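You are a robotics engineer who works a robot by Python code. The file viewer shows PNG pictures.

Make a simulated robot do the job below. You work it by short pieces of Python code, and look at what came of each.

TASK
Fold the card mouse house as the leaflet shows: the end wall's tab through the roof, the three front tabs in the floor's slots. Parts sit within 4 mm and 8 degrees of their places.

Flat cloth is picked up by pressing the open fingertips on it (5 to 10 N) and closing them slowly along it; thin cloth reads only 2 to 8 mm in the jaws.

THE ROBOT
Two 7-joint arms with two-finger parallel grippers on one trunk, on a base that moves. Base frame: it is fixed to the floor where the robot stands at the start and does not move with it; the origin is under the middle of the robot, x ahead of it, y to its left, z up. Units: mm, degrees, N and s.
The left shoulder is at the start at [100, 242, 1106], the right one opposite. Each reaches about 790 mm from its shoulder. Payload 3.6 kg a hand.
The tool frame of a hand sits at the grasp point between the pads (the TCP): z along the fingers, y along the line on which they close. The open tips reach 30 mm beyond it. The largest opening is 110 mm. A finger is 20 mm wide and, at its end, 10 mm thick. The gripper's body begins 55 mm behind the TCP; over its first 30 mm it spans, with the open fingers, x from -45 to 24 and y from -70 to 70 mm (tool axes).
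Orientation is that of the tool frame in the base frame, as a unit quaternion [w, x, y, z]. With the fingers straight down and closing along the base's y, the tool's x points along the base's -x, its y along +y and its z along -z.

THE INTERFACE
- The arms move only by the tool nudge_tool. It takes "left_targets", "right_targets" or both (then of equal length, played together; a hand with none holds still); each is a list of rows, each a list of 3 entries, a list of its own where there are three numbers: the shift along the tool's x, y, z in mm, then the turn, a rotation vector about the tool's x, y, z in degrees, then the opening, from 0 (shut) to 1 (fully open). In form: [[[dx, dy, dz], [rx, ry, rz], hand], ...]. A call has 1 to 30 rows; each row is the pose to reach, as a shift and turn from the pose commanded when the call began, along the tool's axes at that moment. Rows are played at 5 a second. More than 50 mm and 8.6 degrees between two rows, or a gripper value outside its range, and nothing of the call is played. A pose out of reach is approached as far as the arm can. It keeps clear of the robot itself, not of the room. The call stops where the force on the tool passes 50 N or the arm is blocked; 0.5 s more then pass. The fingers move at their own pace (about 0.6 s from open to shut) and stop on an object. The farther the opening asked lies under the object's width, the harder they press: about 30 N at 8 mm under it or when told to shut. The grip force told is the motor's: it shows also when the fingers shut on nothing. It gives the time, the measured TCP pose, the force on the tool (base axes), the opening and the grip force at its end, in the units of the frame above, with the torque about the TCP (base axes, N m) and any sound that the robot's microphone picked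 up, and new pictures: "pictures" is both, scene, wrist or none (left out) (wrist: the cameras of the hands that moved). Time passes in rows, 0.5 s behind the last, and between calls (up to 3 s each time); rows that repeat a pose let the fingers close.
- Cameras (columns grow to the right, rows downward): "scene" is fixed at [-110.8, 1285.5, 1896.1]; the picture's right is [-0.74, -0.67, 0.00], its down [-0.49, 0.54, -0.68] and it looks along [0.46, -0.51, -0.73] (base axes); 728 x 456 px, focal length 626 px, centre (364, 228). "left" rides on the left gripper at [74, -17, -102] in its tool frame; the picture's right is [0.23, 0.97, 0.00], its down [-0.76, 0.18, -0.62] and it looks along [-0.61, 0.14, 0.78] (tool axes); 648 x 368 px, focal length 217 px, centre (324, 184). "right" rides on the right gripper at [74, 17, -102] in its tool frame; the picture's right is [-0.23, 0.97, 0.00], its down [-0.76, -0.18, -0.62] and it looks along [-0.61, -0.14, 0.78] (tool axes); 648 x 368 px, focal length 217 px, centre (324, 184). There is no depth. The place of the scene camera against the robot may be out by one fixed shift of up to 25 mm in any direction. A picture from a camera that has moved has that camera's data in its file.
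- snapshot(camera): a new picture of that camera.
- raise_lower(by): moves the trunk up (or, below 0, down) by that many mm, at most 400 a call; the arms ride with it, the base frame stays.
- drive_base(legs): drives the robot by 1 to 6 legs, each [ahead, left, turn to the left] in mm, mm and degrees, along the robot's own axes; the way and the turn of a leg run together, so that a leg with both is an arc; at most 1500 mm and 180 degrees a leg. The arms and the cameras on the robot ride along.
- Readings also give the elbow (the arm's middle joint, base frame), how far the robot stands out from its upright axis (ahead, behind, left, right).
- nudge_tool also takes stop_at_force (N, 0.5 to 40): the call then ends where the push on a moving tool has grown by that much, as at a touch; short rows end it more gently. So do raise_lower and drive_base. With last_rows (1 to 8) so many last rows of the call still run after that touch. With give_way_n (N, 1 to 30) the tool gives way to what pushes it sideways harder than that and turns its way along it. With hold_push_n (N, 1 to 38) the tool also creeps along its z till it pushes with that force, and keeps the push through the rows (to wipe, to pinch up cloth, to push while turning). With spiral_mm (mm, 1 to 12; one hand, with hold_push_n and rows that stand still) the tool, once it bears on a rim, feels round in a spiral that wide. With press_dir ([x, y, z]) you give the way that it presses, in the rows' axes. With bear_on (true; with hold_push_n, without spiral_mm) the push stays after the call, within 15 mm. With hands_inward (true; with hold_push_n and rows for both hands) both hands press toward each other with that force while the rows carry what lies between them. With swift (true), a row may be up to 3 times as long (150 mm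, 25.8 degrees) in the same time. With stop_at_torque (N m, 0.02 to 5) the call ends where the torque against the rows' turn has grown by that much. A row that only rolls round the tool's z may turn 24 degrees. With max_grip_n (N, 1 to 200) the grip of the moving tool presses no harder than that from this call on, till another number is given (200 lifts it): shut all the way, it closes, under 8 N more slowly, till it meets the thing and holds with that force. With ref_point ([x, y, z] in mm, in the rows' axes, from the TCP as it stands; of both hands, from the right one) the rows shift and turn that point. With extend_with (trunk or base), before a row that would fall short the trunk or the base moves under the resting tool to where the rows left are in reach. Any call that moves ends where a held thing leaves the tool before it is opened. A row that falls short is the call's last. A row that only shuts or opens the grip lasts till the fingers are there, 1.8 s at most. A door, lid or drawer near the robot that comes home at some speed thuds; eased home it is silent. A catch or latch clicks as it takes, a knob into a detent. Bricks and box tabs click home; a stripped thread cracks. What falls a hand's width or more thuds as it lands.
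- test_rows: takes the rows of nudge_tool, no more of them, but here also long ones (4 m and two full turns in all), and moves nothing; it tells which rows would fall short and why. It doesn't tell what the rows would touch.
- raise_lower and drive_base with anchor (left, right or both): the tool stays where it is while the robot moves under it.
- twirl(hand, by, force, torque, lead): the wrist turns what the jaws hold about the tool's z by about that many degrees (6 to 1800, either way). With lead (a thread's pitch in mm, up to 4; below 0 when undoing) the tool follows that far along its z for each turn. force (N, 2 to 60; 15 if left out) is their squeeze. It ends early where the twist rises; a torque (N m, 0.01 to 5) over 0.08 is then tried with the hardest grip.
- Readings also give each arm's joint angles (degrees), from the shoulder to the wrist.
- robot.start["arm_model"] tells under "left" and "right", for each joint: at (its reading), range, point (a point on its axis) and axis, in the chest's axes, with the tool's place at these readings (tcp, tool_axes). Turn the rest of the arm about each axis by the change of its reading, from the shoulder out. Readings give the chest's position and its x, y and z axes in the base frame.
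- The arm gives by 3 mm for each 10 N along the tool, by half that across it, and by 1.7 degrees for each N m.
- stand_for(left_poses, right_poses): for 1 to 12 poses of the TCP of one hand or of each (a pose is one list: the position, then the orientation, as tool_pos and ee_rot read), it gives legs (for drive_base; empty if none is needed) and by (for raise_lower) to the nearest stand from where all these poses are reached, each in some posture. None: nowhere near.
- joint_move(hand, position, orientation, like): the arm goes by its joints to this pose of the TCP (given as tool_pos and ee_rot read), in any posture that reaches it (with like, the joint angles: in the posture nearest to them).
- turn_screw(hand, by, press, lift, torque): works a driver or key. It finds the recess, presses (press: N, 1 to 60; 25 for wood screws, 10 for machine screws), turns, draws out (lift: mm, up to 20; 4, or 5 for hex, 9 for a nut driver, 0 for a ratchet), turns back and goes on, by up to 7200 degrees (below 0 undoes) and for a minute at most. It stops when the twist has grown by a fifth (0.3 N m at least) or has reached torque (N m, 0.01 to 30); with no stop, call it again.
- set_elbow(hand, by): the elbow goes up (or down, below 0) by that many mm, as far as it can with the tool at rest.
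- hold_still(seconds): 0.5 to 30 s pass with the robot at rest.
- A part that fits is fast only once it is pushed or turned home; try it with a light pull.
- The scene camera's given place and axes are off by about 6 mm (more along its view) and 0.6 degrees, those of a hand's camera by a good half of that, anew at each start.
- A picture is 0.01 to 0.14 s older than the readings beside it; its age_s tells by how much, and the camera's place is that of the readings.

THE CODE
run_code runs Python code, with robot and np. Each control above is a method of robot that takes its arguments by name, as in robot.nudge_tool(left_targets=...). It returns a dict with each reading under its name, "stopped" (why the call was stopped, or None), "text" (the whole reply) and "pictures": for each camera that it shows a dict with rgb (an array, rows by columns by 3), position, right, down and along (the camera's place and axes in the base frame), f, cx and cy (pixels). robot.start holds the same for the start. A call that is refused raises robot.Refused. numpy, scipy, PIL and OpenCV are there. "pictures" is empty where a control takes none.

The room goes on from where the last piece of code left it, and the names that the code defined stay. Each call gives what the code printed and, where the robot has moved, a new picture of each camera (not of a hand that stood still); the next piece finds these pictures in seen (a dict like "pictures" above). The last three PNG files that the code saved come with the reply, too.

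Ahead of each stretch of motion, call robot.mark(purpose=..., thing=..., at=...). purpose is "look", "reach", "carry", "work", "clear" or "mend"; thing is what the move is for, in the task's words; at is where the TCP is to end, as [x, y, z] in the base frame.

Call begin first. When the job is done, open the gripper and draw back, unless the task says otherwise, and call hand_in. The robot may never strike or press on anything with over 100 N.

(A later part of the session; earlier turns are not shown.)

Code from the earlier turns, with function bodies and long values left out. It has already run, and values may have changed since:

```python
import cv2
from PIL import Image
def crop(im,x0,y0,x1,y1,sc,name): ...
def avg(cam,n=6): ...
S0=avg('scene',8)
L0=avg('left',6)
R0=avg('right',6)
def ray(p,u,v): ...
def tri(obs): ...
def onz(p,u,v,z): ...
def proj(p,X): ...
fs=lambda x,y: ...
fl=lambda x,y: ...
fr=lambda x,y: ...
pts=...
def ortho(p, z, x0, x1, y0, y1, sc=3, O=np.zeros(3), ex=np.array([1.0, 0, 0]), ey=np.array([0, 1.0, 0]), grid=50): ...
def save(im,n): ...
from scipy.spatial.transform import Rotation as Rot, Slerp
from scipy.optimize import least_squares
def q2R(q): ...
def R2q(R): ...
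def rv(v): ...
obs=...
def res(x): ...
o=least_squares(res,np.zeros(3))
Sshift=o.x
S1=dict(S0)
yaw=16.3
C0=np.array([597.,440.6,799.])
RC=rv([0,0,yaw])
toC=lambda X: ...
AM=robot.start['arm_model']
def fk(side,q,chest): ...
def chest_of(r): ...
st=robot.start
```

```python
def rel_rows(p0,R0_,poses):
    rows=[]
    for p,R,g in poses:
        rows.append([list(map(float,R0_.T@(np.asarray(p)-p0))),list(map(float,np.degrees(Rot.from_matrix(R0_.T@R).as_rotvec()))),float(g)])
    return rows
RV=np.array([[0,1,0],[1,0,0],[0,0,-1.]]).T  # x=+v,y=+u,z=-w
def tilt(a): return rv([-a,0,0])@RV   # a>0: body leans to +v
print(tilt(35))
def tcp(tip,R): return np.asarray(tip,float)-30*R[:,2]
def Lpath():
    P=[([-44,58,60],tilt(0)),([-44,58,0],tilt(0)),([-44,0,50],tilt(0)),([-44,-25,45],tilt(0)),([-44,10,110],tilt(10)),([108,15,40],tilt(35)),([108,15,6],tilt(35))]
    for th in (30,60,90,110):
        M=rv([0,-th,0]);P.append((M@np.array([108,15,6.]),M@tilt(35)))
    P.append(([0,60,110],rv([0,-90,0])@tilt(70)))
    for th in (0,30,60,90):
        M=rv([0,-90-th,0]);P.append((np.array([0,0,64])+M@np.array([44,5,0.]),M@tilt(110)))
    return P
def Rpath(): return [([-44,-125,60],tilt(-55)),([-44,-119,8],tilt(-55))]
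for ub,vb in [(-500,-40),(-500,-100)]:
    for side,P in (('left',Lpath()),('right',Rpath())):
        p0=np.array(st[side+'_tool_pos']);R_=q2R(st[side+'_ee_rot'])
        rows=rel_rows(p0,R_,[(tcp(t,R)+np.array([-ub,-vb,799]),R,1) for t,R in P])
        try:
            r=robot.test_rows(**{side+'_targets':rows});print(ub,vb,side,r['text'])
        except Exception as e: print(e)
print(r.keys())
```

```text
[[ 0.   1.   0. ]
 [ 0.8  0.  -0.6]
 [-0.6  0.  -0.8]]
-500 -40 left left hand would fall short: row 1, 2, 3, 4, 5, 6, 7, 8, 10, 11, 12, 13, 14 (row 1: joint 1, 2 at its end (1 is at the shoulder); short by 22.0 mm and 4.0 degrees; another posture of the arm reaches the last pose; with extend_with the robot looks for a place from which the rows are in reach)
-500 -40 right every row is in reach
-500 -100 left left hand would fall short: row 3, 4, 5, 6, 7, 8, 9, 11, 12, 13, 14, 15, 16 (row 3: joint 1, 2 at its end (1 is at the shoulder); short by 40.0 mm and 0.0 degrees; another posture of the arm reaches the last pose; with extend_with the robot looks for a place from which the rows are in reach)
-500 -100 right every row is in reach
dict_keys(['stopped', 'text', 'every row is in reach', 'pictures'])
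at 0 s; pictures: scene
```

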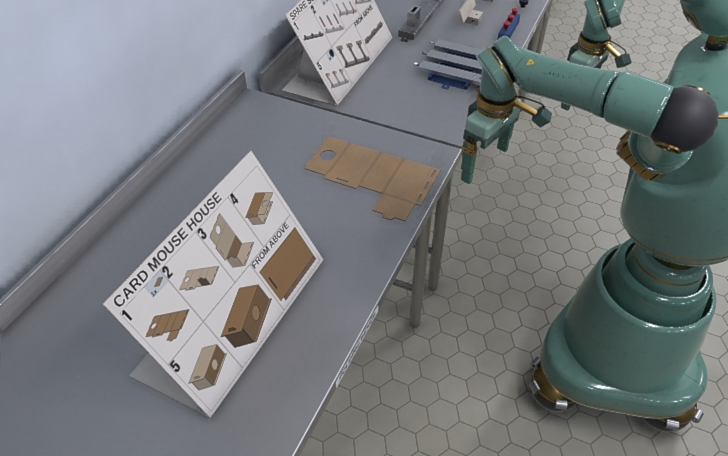

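```python
def rodr(a,th):
    K=np.array([[0,-a[2],a[1]],[a[2],0,-a[0]],[-a[1],a[0],0]]);return np.eye(3)+np.sin(th)*K+(1-np.cos(th))*K@K
AMn={s:dict(p=np.array(m['point']),a=np.array([np.array(a)/np.linalg.norm(a) for a in m['axis']]),at=np.array(m['at']),tcp=np.array(m['tcp']),T=Rot.from_matrix(np.array(m['tool_axes']).T).as_matrix(),rg=np.array(m['range'])) for s,m in AM.items()}
def fkj(side,q,chest):
    m=AMn[side];t,R=chest;P=[];A=[]
    for i in range(7):
        p=m['p'][i];P.append(R@p+t);A.append(R@m['a'][i])
        Ri=rodr(m['a'][i],np.radians(q[i]-m['at'][i]));t=t+R@(p-Ri@p);R=R@Ri
    return R@m['tcp']+t,R@m['T'],np.array(P),np.array(A)
def ik(side,q,p,R,chest,it=60,center=0.0):
    q=np.array(q,float);rg=AMn[side]['rg'];mid=rg.mean(1);hw=(rg[:,1]-rg[:,0])/2
    for k in range(it):
        x,Rx,P,A=fkj(side,q,chest)
        e=np.r_[(p-x)/300,Rot.from_matrix(R@Rx.T).as_rotvec()]
        J=np.vstack([np.cross(A,x-P).T/300,A.T])
        Ji=J.T@np.linalg.inv(J@J.T+1e-4*np.eye(6))
        dq=Ji@e
        if center and k<it-6: dq+=(np.eye(7)-Ji@J)@(-center*((q-mid)/hw)**5)
        elif np.linalg.norm(e)<1e-4: break
        n=np.abs(dq).max()
        if n>.3:dq*=.3/n
        q=np.clip(q+np.degrees(dq),rg[:,0],rg[:,1])
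    return q,np.linalg.norm(e)*300,P
def margin(side,q):
    rg=AMn[side]['rg'];return np.minimum(q-rg[:,0],rg[:,1]-q).min()
cp,cR=chest_of(st);cR=Rot.from_matrix(cR).as_matrix()
def families(side,p,R,chest,n=30):
    rng=np.random.default_rng(0);rg=AMn[side]['rg'];out=[]
    for i in range(n):
        q,e,P=ik(side,rng.uniform(rg[:,0],rg[:,1])*.8,p,R,chest,80,0.3)
        if e<1 and not any(np.abs(q-o).max()<25 for o in out): out.append(q)
    return out
for ub,vb,dz in [(-500,-40,0),(-480,-40,100)]:
    ch=(cp+np.array([ub,vb,-799+dz]),cR)
    LP=Lpath()
    for q in families('left',tcp(*LP[0]),LP[0][1],ch):
        print('---',ub,vb,dz)
        for t,R in LP:
            q,e,P=ik('left',q,tcp(t,R),R,ch,40,0.3);print(q,round(e,1),round(margin('left',q)),P[3])
```

```text
--- -500 -40 0
[ 104.6   30.9  -96.8  112.2 -122.3  101.1  139.9] 0.0 32 [-116.3  336.7  310.8]
[  96.3   30.3  -98.3  110.  -129.1   97.3  141.2] 0.0 31 [-117.3  333.7  269.2]
[ 103.    20.4  -96.6  105.6 -122.9  100.7  144.2] 0.0 28 [-96.3 282.9 302.9]
[ 102.4   15.9  -96.8  102.1 -122.9  100.2  145.5] 0.0 26 [-90.8 258.6 299.7]
[ 105.1   29.5  -88.6  111.4 -116.    98.1  141.9] 0.0 30 [-113.   329.2  317.4]
[ 89.8  28.  -83.8  72.9 -94.6  74.4 106.3] 0.0 51 [-116.7  322.2  243.5]
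[ 87.   27.  -85.2  70.3 -93.7  71.  104.5] 0.0 50 [-118.2  316.8  228.3]
[  77.8   40.   -73.9  104.5 -130.3   57.9  128.1] 0.0 34 [-162.7  380.1  204.2]
[  38.    32.9  -39.3  127.2 -164.    65.2  111.6] 48.1 0 [-263.7  354.7   68.9]
[  -1.9   -2.7  -11.8  132.3 -150.3   44.6   37.7] 0.0 12 [-451.2  180.3   -1.9]
[ 15.   39.5 -51.3 124.3 -90.9 -30.   25.9] 0.0 20 [-371.7  382.2   52. ]
[  91.9   60.8 -115.1  112.1 -124.3  -36.7  119.8] 0.0 32 [-229.1  460.5  260.4]
[ 103.2   29.2 -132.    74.2 -126.8  -89.2  164.6] 0.0 7 [-115.9  334.5  287.7]
[ 109.9   34.5 -133.7   88.  -139.1  -70.9  131.3] 0.0 13 [-129.3  360.5  318.6]
[ 115.1   38.4 -137.9  100.9 -143.6  -51.2   93. ] 0.0 9 [-143.2  379.4  339.2]
[ 114.    42.4 -138.5  110.  -138.4  -33.7   46.6] 0.0 9 [-155.6  397.2  331.5]
--- -500 -40 0
[ 102.2   31.1  -94.   112.2  120.4 -104.1   23.9] 0.0 32 [-116.7  337.4  300.4]
[  91.8   30.7  -92.9  110.   110.1 -102.9   22.2] 0.0 34 [-121.3  335.3  249.9]
[ 100.4   20.6  -93.7  105.6  119.1 -104.2   27.9] 0.0 38 [-97.  283.8 290.8]
[  99.5   16.1  -93.5  102.1  118.5 -104.4   29.1] 0.0 39 [-91.7 259.8 285.5]
[103.6  29.4 -86.9 111.4 123.9 -99.9  22.7] 0.0 33 [-112.7  329.   310.9]
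[ 74.9  23.2 -56.6  72.9 113.9 -93.8 -23.1] 0.0 46 [-129.8  301.5  181. ]
[ 69.7  20.8 -52.2  70.3 108.8 -94.1 -26.5] 0.0 44 [-138.4  290.2  156.6]
[ 62.   33.4 -52.1 104.5  79.9 -74.5 -24.2] 0.0 40 [-181.1  353.8  140.5]
[ 45.2  38.9 -48.6 127.   39.4 -60.5 -24.2] 0.0 17 [-245.8  379.9   99.4]
[ 18.7  36.6 -42.9 132.3 -14.7 -32.3 -30.5] 0.0 12 [-351.4  371.1   47.4]
[ -5.1  15.6 -23.  124.3 -54.6  11.1 -44. ] 0.0 20 [-467.6  274.     9.4]
[ 37.6  55.7 -46.2 112.1 -37.8  30.8 -13.3] 0.0 32 [-300.1  446.9  138.9]
[ 66.   34.1 -64.8  74.2 -54.3  89.5 -32.5] 0.0 57 [-173.2  354.1  151.8]
[ 64.7  40.1 -63.1  88.  -60.8  78.5 -47.4] 0.0 56 [-190.2  382.3  158.4]
[ 60.8  45.7 -61.2 100.9 -68.   64.8 -61.9] 0.0 43 [-214.6  406.7  158. ]
[ 54.4  49.7 -59.9 110.  -75.   49.7 -78.6] 0.0 34 [-241.8  423.   150.3]
--- -480 -40 100
[  89.6   30.7  -98.4  111.7 -135.8   96.3  144.1] 0.0 28 [-104.5  335.5  336.4]
[  82.1   29.1 -100.   105.7 -140.7   91.1  144.2] 0.0 23 [-112.9  327.8  299.3]
[  88.6   20.   -98.9  104.5 -135.9   96.2  147.9] 0.0 24 [-86.4 280.7 326.8]
[  88.2   15.4  -99.3  100.7 -135.7   95.8  149. ] 0.0 23 [-81.7 256.1 323.2]
[  89.1   29.9  -89.5  113.9 -131.    94.6  145.4] 0.0 27 [-102.1  331.6  338.3]
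[ 78.4  26.8 -83.3  70.2 -97.4  65.9 104.1] 0.0 50 [-112.5  316.1  287.9]
[ 76.1  24.6 -85.   65.  -94.8  62.7 100.5] 0.0 48 [-114.   304.6  274.7]
[  59.4   37.1  -67.2  100.5 -139.8   52.7  123.6] 0.0 24 [-179.   367.8  231.7]
[  11.9   12.3  -20.7  119.3 -164.    57.4   77.5] 21.7 0 [-357.3  257.7   98.9]
[  -6.4   10.3  -19.2  117.9 -116.    16.8   21.1] 0.0 26 [-455.6  247.3  106. ]
[  23.3   40.1  -71.8  105.8 -100.1  -53.9   50.4] 0.0 38 [-324.   380.8  155.5]
[  75.6   54.6 -112.8  100.4 -123.3  -46.7  114.2] 0.0 34 [-204.1  439.9  303. ]
[  88.4   25.  -129.9   62.5 -128.7  -93.   159.6] 0.0 12 [-100.9  312.9  314.5]
[  95.5   31.1 -132.9   79.4 -140.   -71.7  122.4] 0.0 14 [-105.5  343.8  350.3]
[  99.6   35.2 -136.8   92.8 -142.2  -51.2   81.3] 0.0 10 [-114.1  364.7  369.1]
[  96.1   39.7 -135.   100.6 -136.   -35.4   34.1] 0.0 12 [-129.8  384.4  355.2]
--- -480 -40 100
[  84.2   31.1  -92.2  111.7  102.6 -102.7   23.8] 0.0 32 [-112.   337.3  314.3]
[  73.1   29.7  -89.   105.7   92.4 -101.1   18.7] 0.0 38 [-131.1  330.4  264.5]
[  83.1   20.5  -92.5  104.5  101.8 -103.4   27.6] 0.0 39 [-94.9 283.2 302. ]
[  82.6   15.9  -92.8  100.7  101.4 -103.3   28.4] 0.0 39 [-90.7 258.8 297.6]
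[ 87.1  29.9 -87.2 113.9 106.  -97.1  23. ] 0.0 30 [-104.3  331.3  329.8]
[ 64.3  22.1 -56.6  70.2 104.7 -84.2 -33.5] 0.0 45 [-136.2  296.1  232.2]
[ 59.5  18.3 -50.8  64.9  99.6 -84.9 -38.5] 0.0 41 [-146.1  277.5  210.8]
[ 47.7  31.2 -50.3 100.5  68.4 -64.3 -34.6] 0.0 43 [-204.8  343.4  188. ]
[ 27.4  34.6 -45.  119.2  25.6 -44.9 -37. ] 0.0 25 [-292.   361.3  151.4]
[  0.5  24.2 -31.9 117.9 -25.6  -5.9 -48.4] 0.0 26 [-417.5  315.   117. ]
[ -9.3  10.6 -20.5 105.8 -36.   33.1 -80.3] 0.0 34 [-470.9  248.4  110.5]
[ 28.7  49.5 -48.1 100.4 -32.3  38.9 -36.4] 0.0 44 [-300.8  424.2  200.5]
[ 59.9  29.6 -70.2  62.6 -55.9  94.2 -48.3] 0.0 53 [-164.   331.4  219.1]
[ 56.6  36.9 -66.6  79.4 -61.9  79.2 -61.3] 0.0 60 [-187.3  366.8  221.8]
[ 50.6  42.4 -63.1  92.8 -68.6  63.9 -75.7] 0.0 51 [-217.1  392.1  217.8]
[ 41.9  45.  -58.9 100.6 -74.6  49.5 -94.7] 0.0 43 [-250.5  403.9  204.8]
at 0 s; pictures: none, as the robot has not moved
```

```python
tgt=C0+RC@np.array([-480,-40,0]);d=tgt[:2]-np.array([0.3,3.1]);th=yaw+0.2
al=rv([0,0,-th/2+0.2])[:2,:2]@d/np.sinc(np.radians(th/2)/np.pi)
print(tgt,al)
robot.mark(purpose='reach',thing='card mouse house',at=list(map(float,C0+RC@np.array([-132,-27,212]))))
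r=robot.drive_base(legs=[[float(al[0]),float(al[1]),th]]);print(r['text'])
last=r
R1=avg('right',5);L1=avg('left',5)
crop(R1['rgb'],160,80,500,260,4,'a.png');save(L1['rgb'],'b.png')
```

```text
[147.5 267.5 799. ] [183.4 242. ]
time: 3.2
left_tool_pos: [328.1, 803.8, 1109.6]
left_ee_rot: [0.0, -0.142, 0.99, 0.0]
left_contact_force: [0.0, 0.4, 0.7]
left_moment: [-0.03, 0.04, 0.04]
left_grip_width: 109.9
left_grip_force: 0.1
left_joint angles: [35.8, 139.0, -21.2, 114.7, 163.9, -96.8, 31.0]
left_elbow: [55.9, 709.8, 1330.0]
right_tool_pos: [477.4, 377.4, 1011.5]
right_ee_rot: [0.0, -0.142, 0.99, 0.0]
right_contact_force: [0.5, -0.7, 0.0]
right_moment: [0.01, 0.01, -0.01]
right_grip_width: 110.1
right_grip_force: 0.0
right_joint angles: [131.5, 10.0, -96.4, 115.5, 142.9, -92.7, 128.7]
right_elbow: [583.8, 111.6, 1252.7]
trunk travel left (down, up): [-223.0, 540.0]
robot x, y, heading: [146.5, 261.7, 16.2]
stands out: [446.0, 275.0, 538.0, 329.0]
chest position: [224.8, 287.0, 1109.4]
chest axes: [[0.9352, 0.2731, -0.2253], [-0.2804, 0.9599, -0.0001], [0.2163, 0.0633, 0.9743]]
at 3 s; pictures: scene, right, left, a.png, b.png
```

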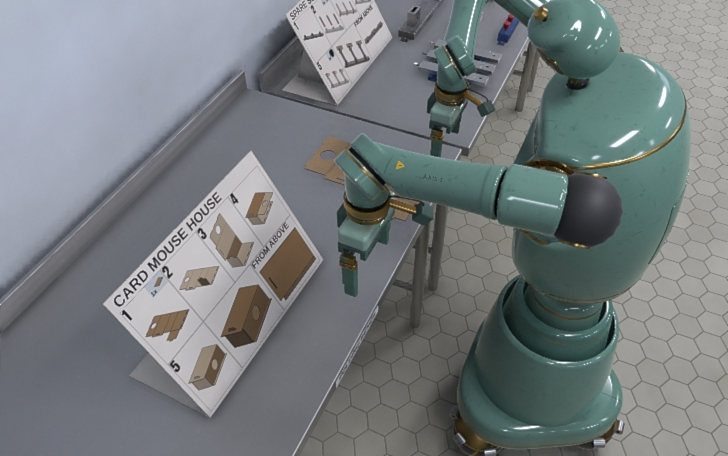

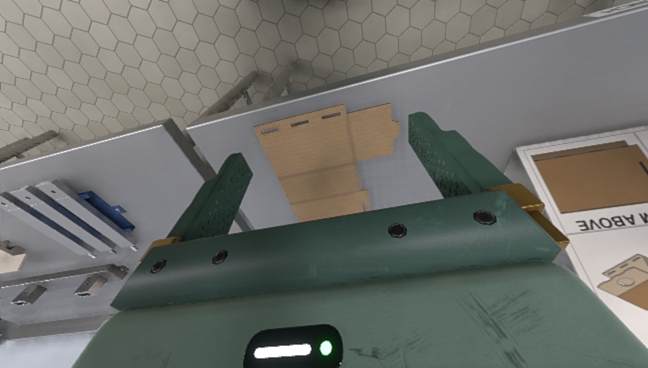

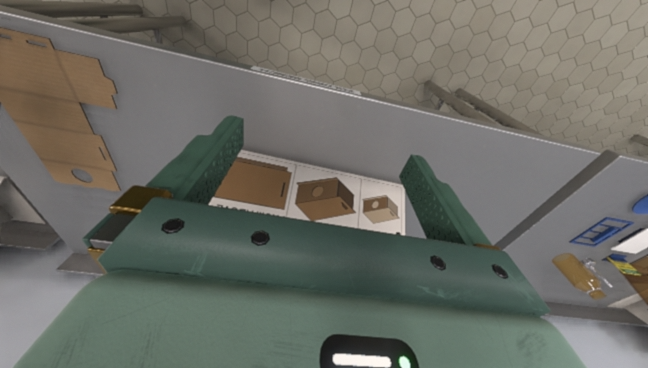

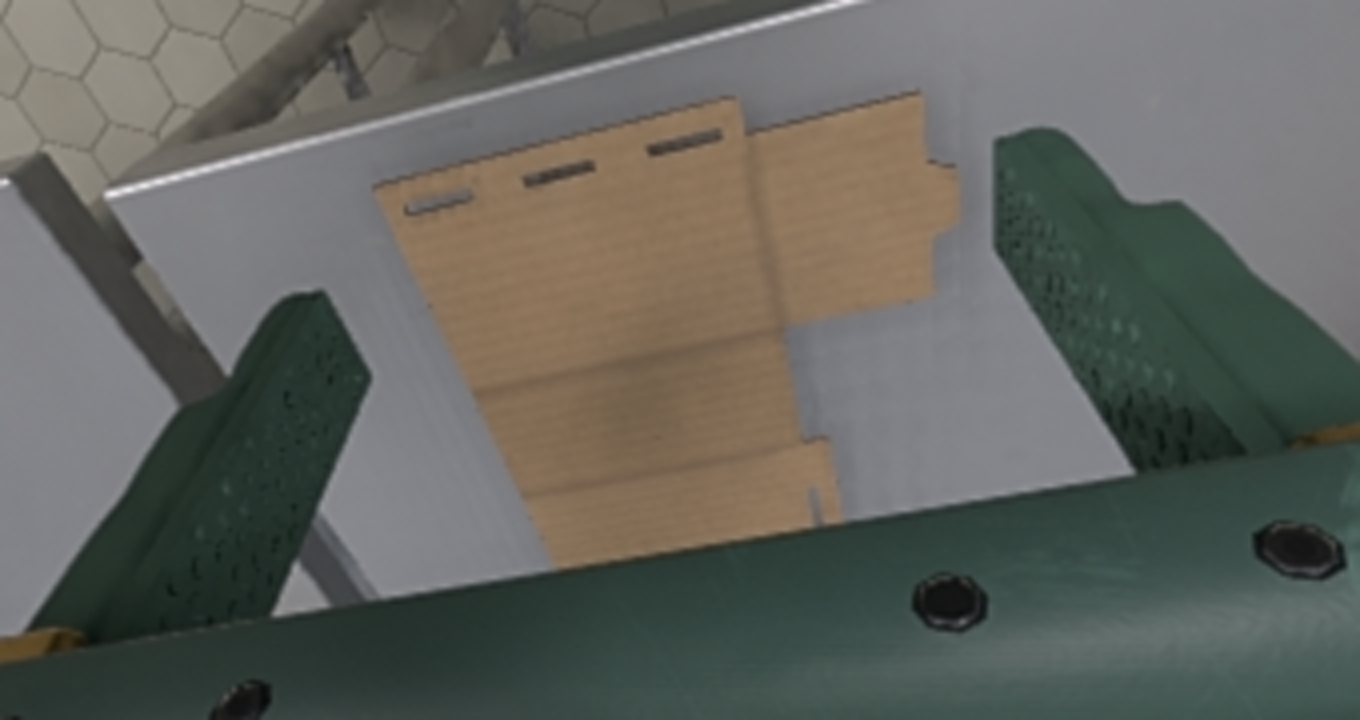

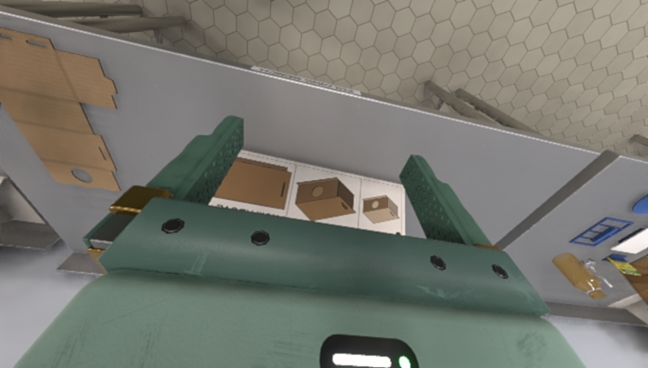

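```python
def oc(p,w=2,box=(-130,240,-170,110),sc=3,grid=50): return ortho(p,w,*box,sc,O=C0,ex=RC[:,0],ey=RC[:,1],grid=grid)
save(oc(R1),'a.png');save(oc(L1),'b.png')
crop(L1['rgb'],210,140,410,240,6,'c.png')
```

```text
at 3 s; pictures: a.png, b.png, c.png
```

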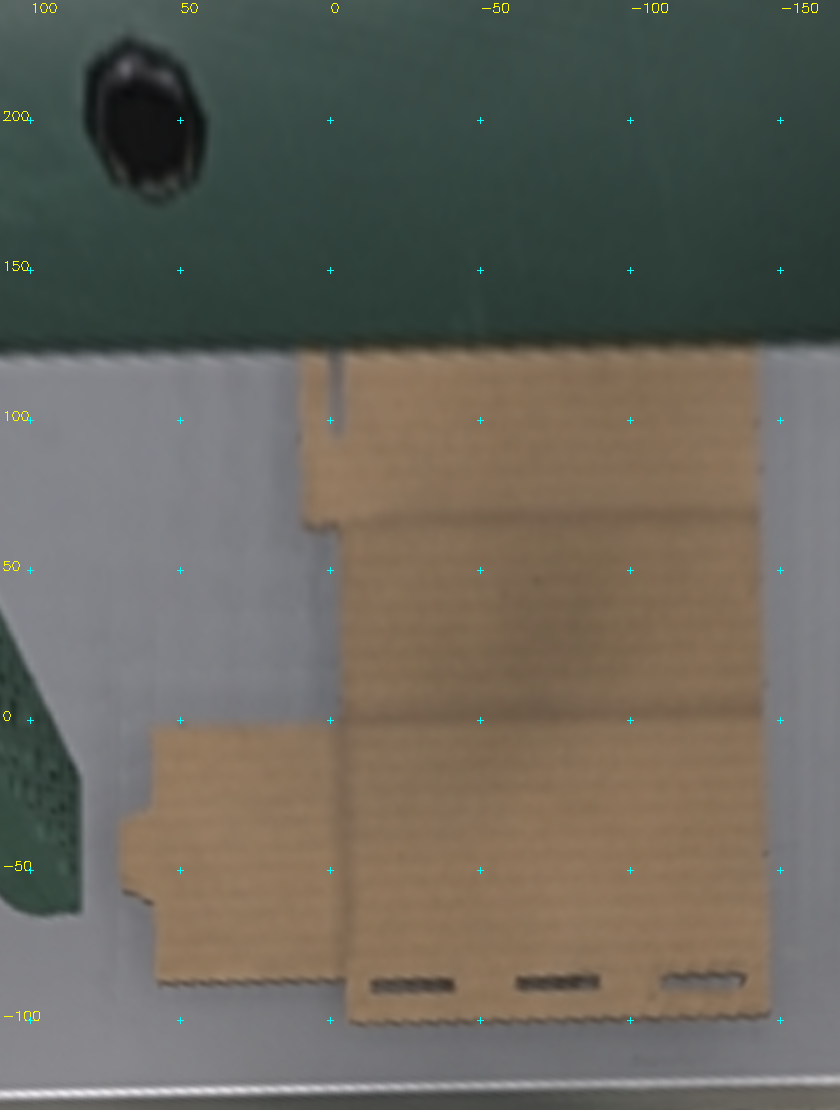

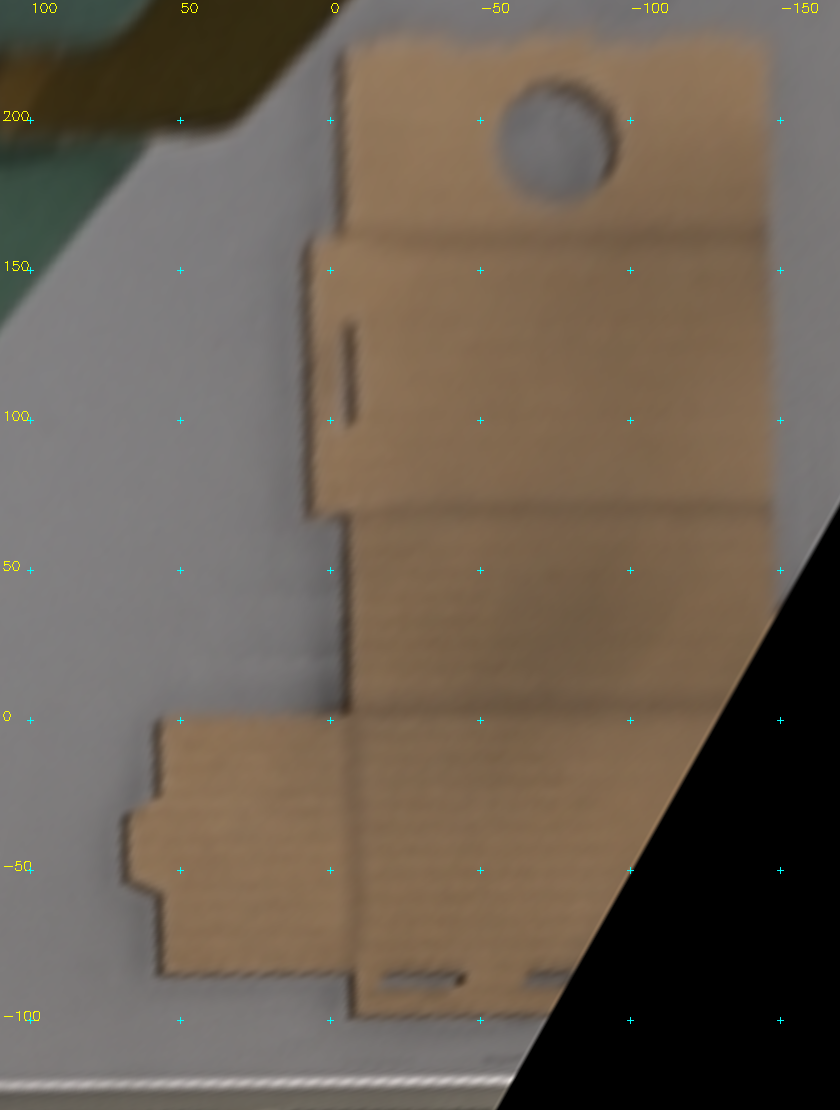

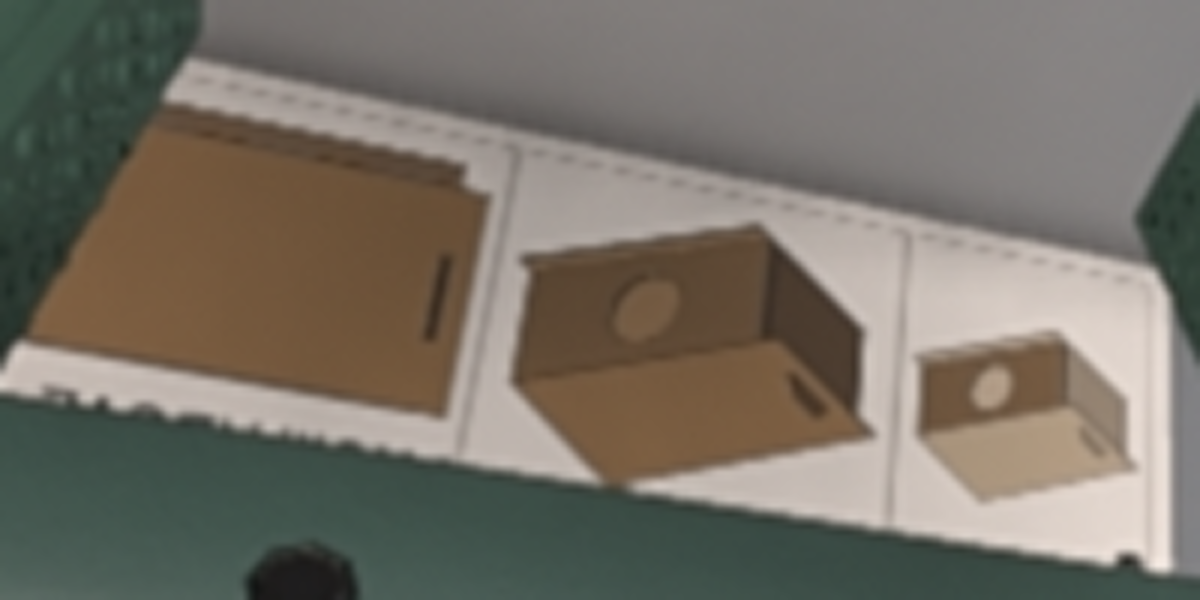

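```python
C0=C0+RC@np.array([1.5,-5,0]);yaw+=0.6;RC=rv([0,0,yaw])
def pose_of(r,s): return np.array(r[s+'_tool_pos'],float),q2R(r[s+'_ee_rot'])
def cam_in_tool(p,r,s):
    t,R=pose_of(r,s);c=dict(p);c['position']=R.T@(p['position']-t)
    for k in('right','down','along'):c[k]=R.T@p[k]
    return c
cr=cam_in_tool(R1,last,'right');cl=cam_in_tool(L1,last,'left');print(cr['position'],cl['position'])
def onx(p,u,v,x):
    o,d=ray(p,u,v);return o+d*(x-o[0])/d[0]
for a in [(997,142),(1055,130),(1125,203),(1183,202),(1260,280),(1360,370),(322,292),(280,298),(230,385),(182,405),(120,500),(35,620)]: print(a,onx(cr,160+a[0]/4,80+a[1]/4,10))
tips=np.array([[10,55,30],[-10,55,30],[10,-55,30],[-10,-55,30.]])
print((proj(cr,tips)-[160,80])*4)
print((proj(cl,tips)-[60,100])*2.5)
def W(p,R): return C0+RC@np.asarray(p,float),RC@R
def Cc(p,R): return RC.T@(p-C0),RC.T@R
def chC(r):
    p,R=chest_of(r);return Cc(p,Rot.from_matrix(R).as_matrix())
ch=chC(last)
P=[([-44,55,50],tilt(0)),([-44,55,0],tilt(0)),([-44,0,50],tilt(0)),([-44,-25,45],tilt(0)),([110,13,0],tilt(0))]
for th in (30,55):
    M=rv([0,-th,0]);P.append((M@np.array([110,13,0.]),M@tilt(0)))
P+=[([130,10,45],tilt(50)),([0,5,140],tilt(45)),([-75,0,70],rv([0,0,90])@tilt(0)),([-140,-50,70],rv([0,0,90])@tilt(10)),([-95,-50,20],rv([0,0,90])@tilt(25))]
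q=np.array([102.2,31.1,-94,112.2,120.4,-104.1,23.9])
for t,R in P:
    q,e,PP=ik('left',q,tcp(t,R),R,ch,40,0.3);print(q,round(e,1),round(margin('left',q)),PP[3])
q=np.array(last['right_joint angles'])
for t,R in [([-90,-80,120],rv([0,0,-45])@rv([0,0,90])@tilt(25)),([-44,-119,8],tilt(-55))]:
    q,e,PP=ik('right',q,tcp(t,R),R,ch,40,0.3);print(q,round(e,1),round(margin('right',q)),PP[3])
```

```text
[  75.4   17.1 -101.2] [  74.7  -17.4 -102.5]
(997, 142) [10.  59.5 39.6]
(1055, 130) [10.  68.7 39.4]
(1125, 203) [10.  68.5 11.8]
(1183, 202) [10.  74.9  9. ]
(1260, 280) [ 10.   74.1 -11.8]
(1360, 370) [ 10.   74.3 -29.9]
(322, 292) [ 10.  -61.3  37.7]
(280, 298) [ 10.  -70.3  38.9]
(230, 385) [ 10.  -68.8  11.2]
(182, 405) [ 10.  -75.9   8.1]
(120, 500) [ 10.  -75.1 -13.8]
(35, 620) [ 10.  -75.4 -34.5]
[[986.1 171.3]
 [985.7 280.1]
 [341.9 307.1]
 [389.  395.6]]
[[857.3 138.8]
 [827.9 194.1]
 [457.   53. ]
 [456.8 121.1]]
[ 101.1   30.7  -94.8  115.2  118.4 -103.2   27.6] 0.0 29 [-96.2 338.7 294.6]
[  92.2   30.4  -94.   113.2  109.7 -102.7   26.3] 0.0 31 [-100.7  337.2  250.9]
[ 101.    20.5  -94.5  108.8  118.9 -103.5   31.5] 0.0 35 [-77.6 286.6 293.4]
[ 100.    16.   -94.3  105.2  118.4 -103.7   32.6] 0.0 39 [-72.6 262.1 288.1]
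[  88.3   10.6  -81.4   66.1  109.3 -108.6   -0. ] 0.0 34 [-77.5 233.2 231. ]
[  92.4   21.9  -88.5  103.2   82.5 -103.6   25.4] 0.0 41 [-84.4 293.9 251.5]
[  89.3   23.2  -94.9  122.7   61.1 -121.    49.2] 0.0 21 [-90.4 300.8 233.4]
[ 68.2  23.5 -48.2  69.9 119.4 -87.6 -35.4] 0.0 45 [-126.2  309.1  154. ]
[ 73.4  40.  -54.3 112.2 118.6 -84.9  -2.2] 0.0 32 [-149.2  387.4  195.3]
[ 110.7   20.2 -101.   115.6  121.7  -95.1  123.7] 0.0 28 [-79.  285.  341.4]
[ 121.8    4.1 -107.5  125.3  112.   -84.5  145.3] 0.0 19 [-81.4 198.8 399. ]
[ 104.1    4.2 -108.6  124.2   93.1 -106.7  159. ] 0.0 13 [-67.4 199.7 303. ]
[ 150.    -5.8 -122.6  120.6  129.9  -74.   171. ] 0.0 1 [-164.  -222.   520.8]
[ 71.2  55.9 -83.6 112.2 123.5 -43.9 131.5] 0.0 32 [-217.8 -519.9  204. ]
at 3 s; pictures: none, as the robot has not moved
```

```python
cmd={s:Cc(*pose_of(last,s)) for s in('left','right')}   # commanded TCP pose, card frame
grip={'left':110.,'right':110.}
def tip_of(p,R): return p+30*R[:,2]
def interp(side,wps,step=35,rot=7,n=None,ease=True):
    """wps: (tip,R,opening mm) ; returns dense list"""
    p,R=cmd[side];K=[(tip_of(p,R),R,grip[side])]+[(np.array(t,float),R_,g) for t,R_,g in wps]
    L=[max(np.linalg.norm(tcp(b[0],b[1])-tcp(a[0],a[1]))/step,np.degrees(Rot.from_matrix(a[1].T@b[1]).magnitude())/rot,1e-3) for a,b in zip(K,K[1:])]
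    S=np.r_[0,np.cumsum(L)]
    if n is None:n=max(1,int(np.ceil(S[-1]))+(1 if ease else 0))
    wgt=np.ones(n)
    if ease and n>2:wgt[0]=wgt[-1]=.5
    ts=np.minimum(np.cumsum(wgt)/wgt.sum()*S[-1],S[-1])
    sl=Slerp(S,Rot.from_matrix([k[1] for k in K]))
    T=np.array([k[0] for k in K])
    return [(np.array([np.interp(t,S,T[:,i]) for i in range(3)]),sl(t).as_matrix(),np.interp(t,S,[k[2] for k in K])) for t in ts]
def mkrows(side,P): return rel_rows(*cmd[side],[(tcp(t,R),R,np.clip(g/110,0,1)) for t,R,g in P])
def show(r,sides=('left','right')):
    print('t',r['time'],'stopped:',r['stopped'])
    for s in sides:
        p,R=Cc(*pose_of(r,s))
        print(s,'tip',tip_of(p,R),'cmd',tip_of(*cmd[s]),'rot err',np.degrees(Rot.from_matrix(R@cmd[s][1].T).as_rotvec()),'F',RC.T@r[s+'_contact_force'],'M*100',100*RC.T@r[s+'_moment'],'grip',r[s+'_grip_width'],r[s+'_grip_force'],'q',r[s+'_joint angles'])
    known=('time','left_','right_','trunk','robot x','stands','chest')
    for l in r['text'].split('\n'):
        if not l.startswith(known) or 'mean' in l: print('  >',l)
def test(**P):
    r=robot.test_rows(**{s+'_targets':mkrows(s,p) for s,p in P.items()});print(r['text']);return r.get('every row is in reach') is not None
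def play(left=None,right=None,**kw):
    global last
    P={s:p for s,p in(('left',left),('right',right)) if p}
    r=robot.nudge_tool(**{s+'_targets':mkrows(s,p) for s,p in P.items()},**kw);last=r
    for s,p in P.items():
        cmd[s]=(tcp(p[-1][0],p[-1][1]),p[-1][1]);grip[s]=p[-1][2]
    show(r)
    if r['stopped'] or 'hold_push_n' in kw:
        for s in P: cmd[s]=Cc(*pose_of(r,s))
    return r
def mark(purpose,thing,P): robot.mark(purpose=purpose,thing=thing,at=list(map(float,C0+RC@tcp(P[-1][0],P[-1][1]))))
P=interp('right',[([-43,-120,36],tilt(-55),46)])
if test(right=P):
    mark('reach','floor of the card mouse house',P);r=play(right=P)
    R2=avg('right',5);rR2=r
```

```text
every row is in reach
t 7.8 stopped: None
left tip [-153.1  430.6  280.6] cmd [-153.2  430.7  280.6] rot err [ 0.   0.1 -0. ] F [0.7 0.5 0.2] M*100 [-0.9 -2.9  0. ] grip 109.9 0.1 q [35.8, 139.0, -21.2, 114.7, 163.9, -96.8, 31.0]
right tip [ -44.8 -120.1   37.6] cmd [ -43. -120.   36.] rot err [-0.1  0.  -0.2] F [0.6 0.1 1.3] M*100 [ 1.  -0.3 -1. ] grip 44.8 0.1 q [87.6, 57.5, -99.0, 115.6, 130.4, -37.6, 128.3]
  > right joints allow a turn about the tool's z of: [70.0, -330.0]
at 8 s; pictures: scene, right
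```

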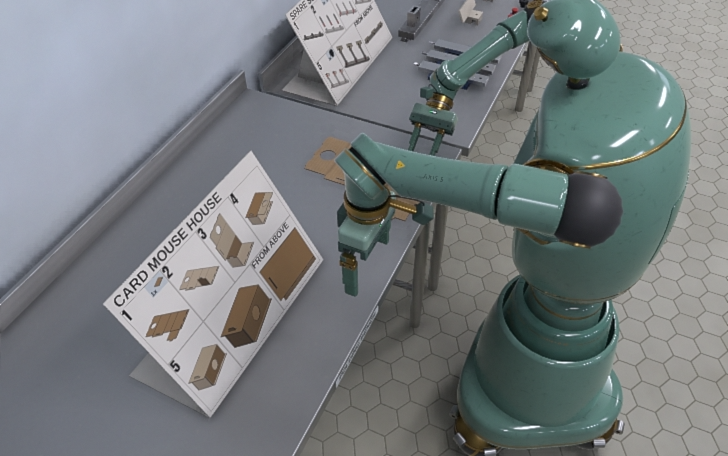

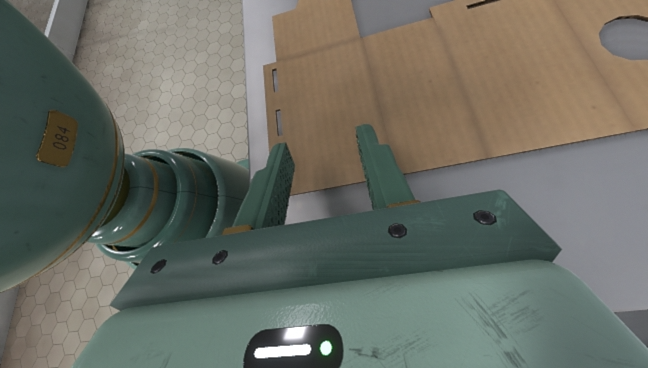

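```python
ch=chC(last)
tL=np.array([-45,55,65.])
qL,e,PP=ik('left',[101,30.7,-94.8,115,118,-103,27.6],tcp(tL,tilt(0)),tilt(0),ch,40,0.3);print(qL,e)
q0=np.array(last['left_joint angles'])
for s in np.linspace(0,1,9):
    x,R,PP,A=fkj('left',q0+(qL-q0)*s,ch);print(tip_of(x,R),PP[5],PP[3])
P=interp('left',[(tL,tilt(0),110)]);test(left=P)
save(oc(R2),'a.png')
```

```text
[ 103.8   30.8  -94.9  115.7  121.  -103.5   28. ] 0.0035548008796165084
[-153.7  430.7  281.2] [-153.7  430.7  501.2] [-441.8  420.7  527.5]
[-151.6  435.9  225.9] [-155.3  471.1  443.1] [-444.1  470.8  463.8]
[-135.3  413.4  169.9] [-135.9  478.1  380.1] [-423.7  504.3  397. ]
[-110.3  367.   123.2] [-101.   451.7  326. ] [-382.3  519.3  336.5]
[-84.  304.   91.1] [-61.2 396.  289.6] [-324.9  515.4  290.4]
[-63.1 233.3  73.3] [-28.4 318.4 273.1] [-259.   493.2  264.1]
[-50.9 163.8  66. ] [-12.5 228.8 272.7] [-193.4  454.4  259.6]
[-46.4 102.9  64.4] [-18.4 137.7 279.8] [-136.8  401.9  275.6]
[-45.  55.  65.] [-45.  55. 285.] [-96.2 339.  307.5]
left hand would fall short: row 13, 14 (row 13: joint 1, 2 at its end (1 is at the shoulder); short by 4.0 mm and 1.0 degrees; another posture of the arm reaches the last pose; with extend_with the robot looks for a place from which the rows are in reach)
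at 8 s; pictures: scene, a.png
```

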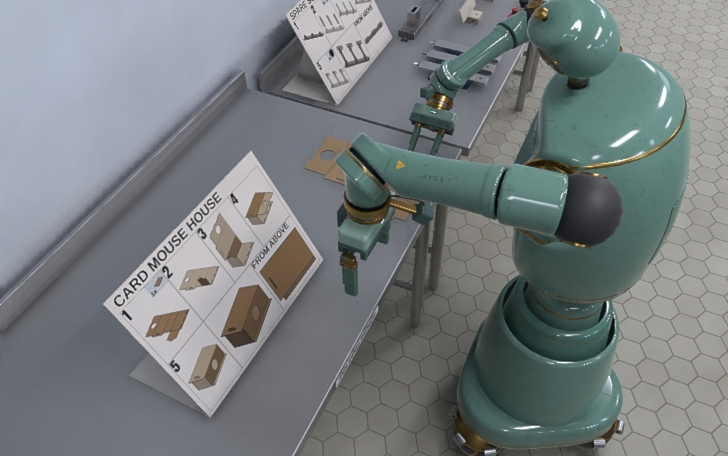

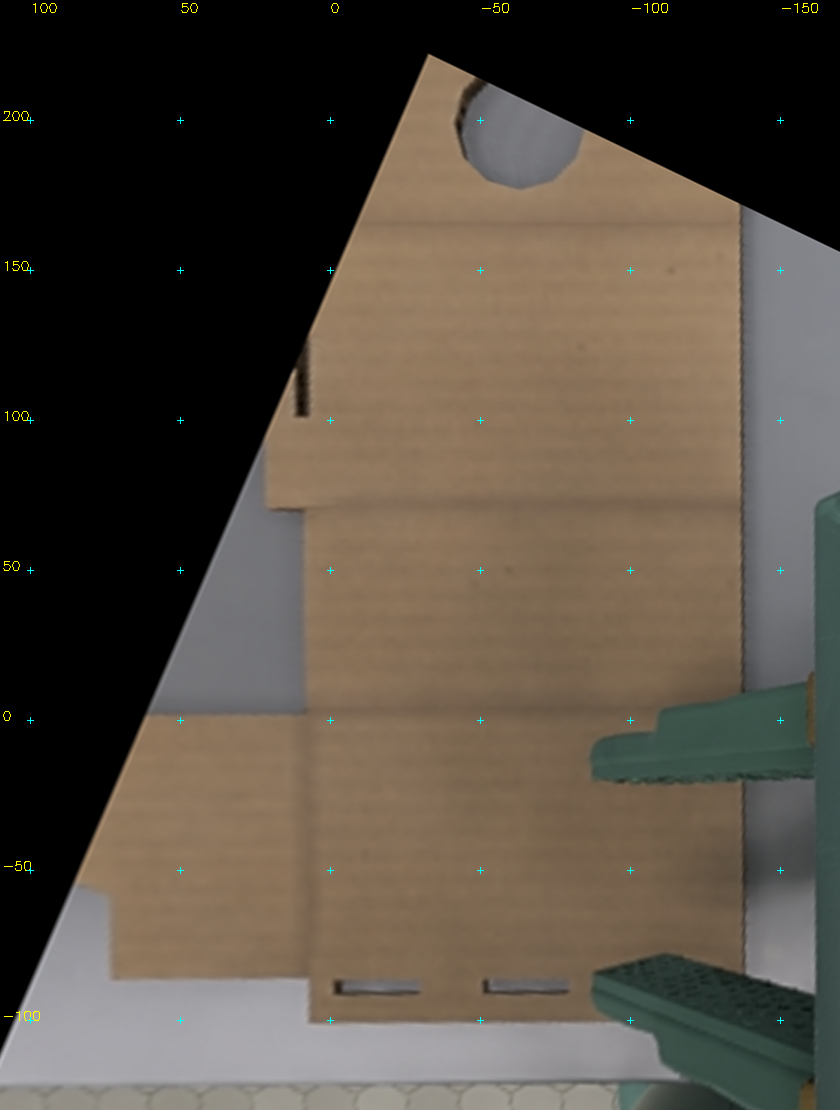

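```python
pw,Rw=W(tcp(tL,tilt(0)),tilt(0))
robot.mark(purpose='reach',thing='end wall',at=list(map(float,pw)))
r=robot.joint_move(hand='left',position=list(map(float,pw)),orientation=list(map(float,R2q(Rw))),like=list(map(float,qL)));last=r
cmd['left']=(tcp(tL,tilt(0)),tilt(0));show(r)
L2=avg('left',5);rL2=r
save(oc(L2),'a.png');crop(L2['rgb'],0,0,648,260,2.5,'b.png');crop(R2['rgb'],240,0,648,220,4,'c.png')
```

```text
t 11.8 stopped: None
left tip [-46.6  55.6  65.3] cmd [-45.  55.  65.] rot err [0.  0.2 0.3] F [-0.1  0.6 -0.1] M*100 [ 0.7 -1.2  4. ] grip 109.9 0.0 q [103.3, 30.8, -94.4, 115.6, 121.2, -104.1, 28.4]
right tip [ -44.6 -120.    37.2] cmd [ -43. -120.   36.] rot err [-0.1  0.  -0.2] F [ 0.1 -0.  -0.1] M*100 [-0.8  4.4 -1. ] grip 44.8 0.0 q [87.5, 57.5, -99.0, 115.5, 130.4, -37.5, 128.3]
at 12 s; pictures: scene, left, a.png, b.png, c.png
```

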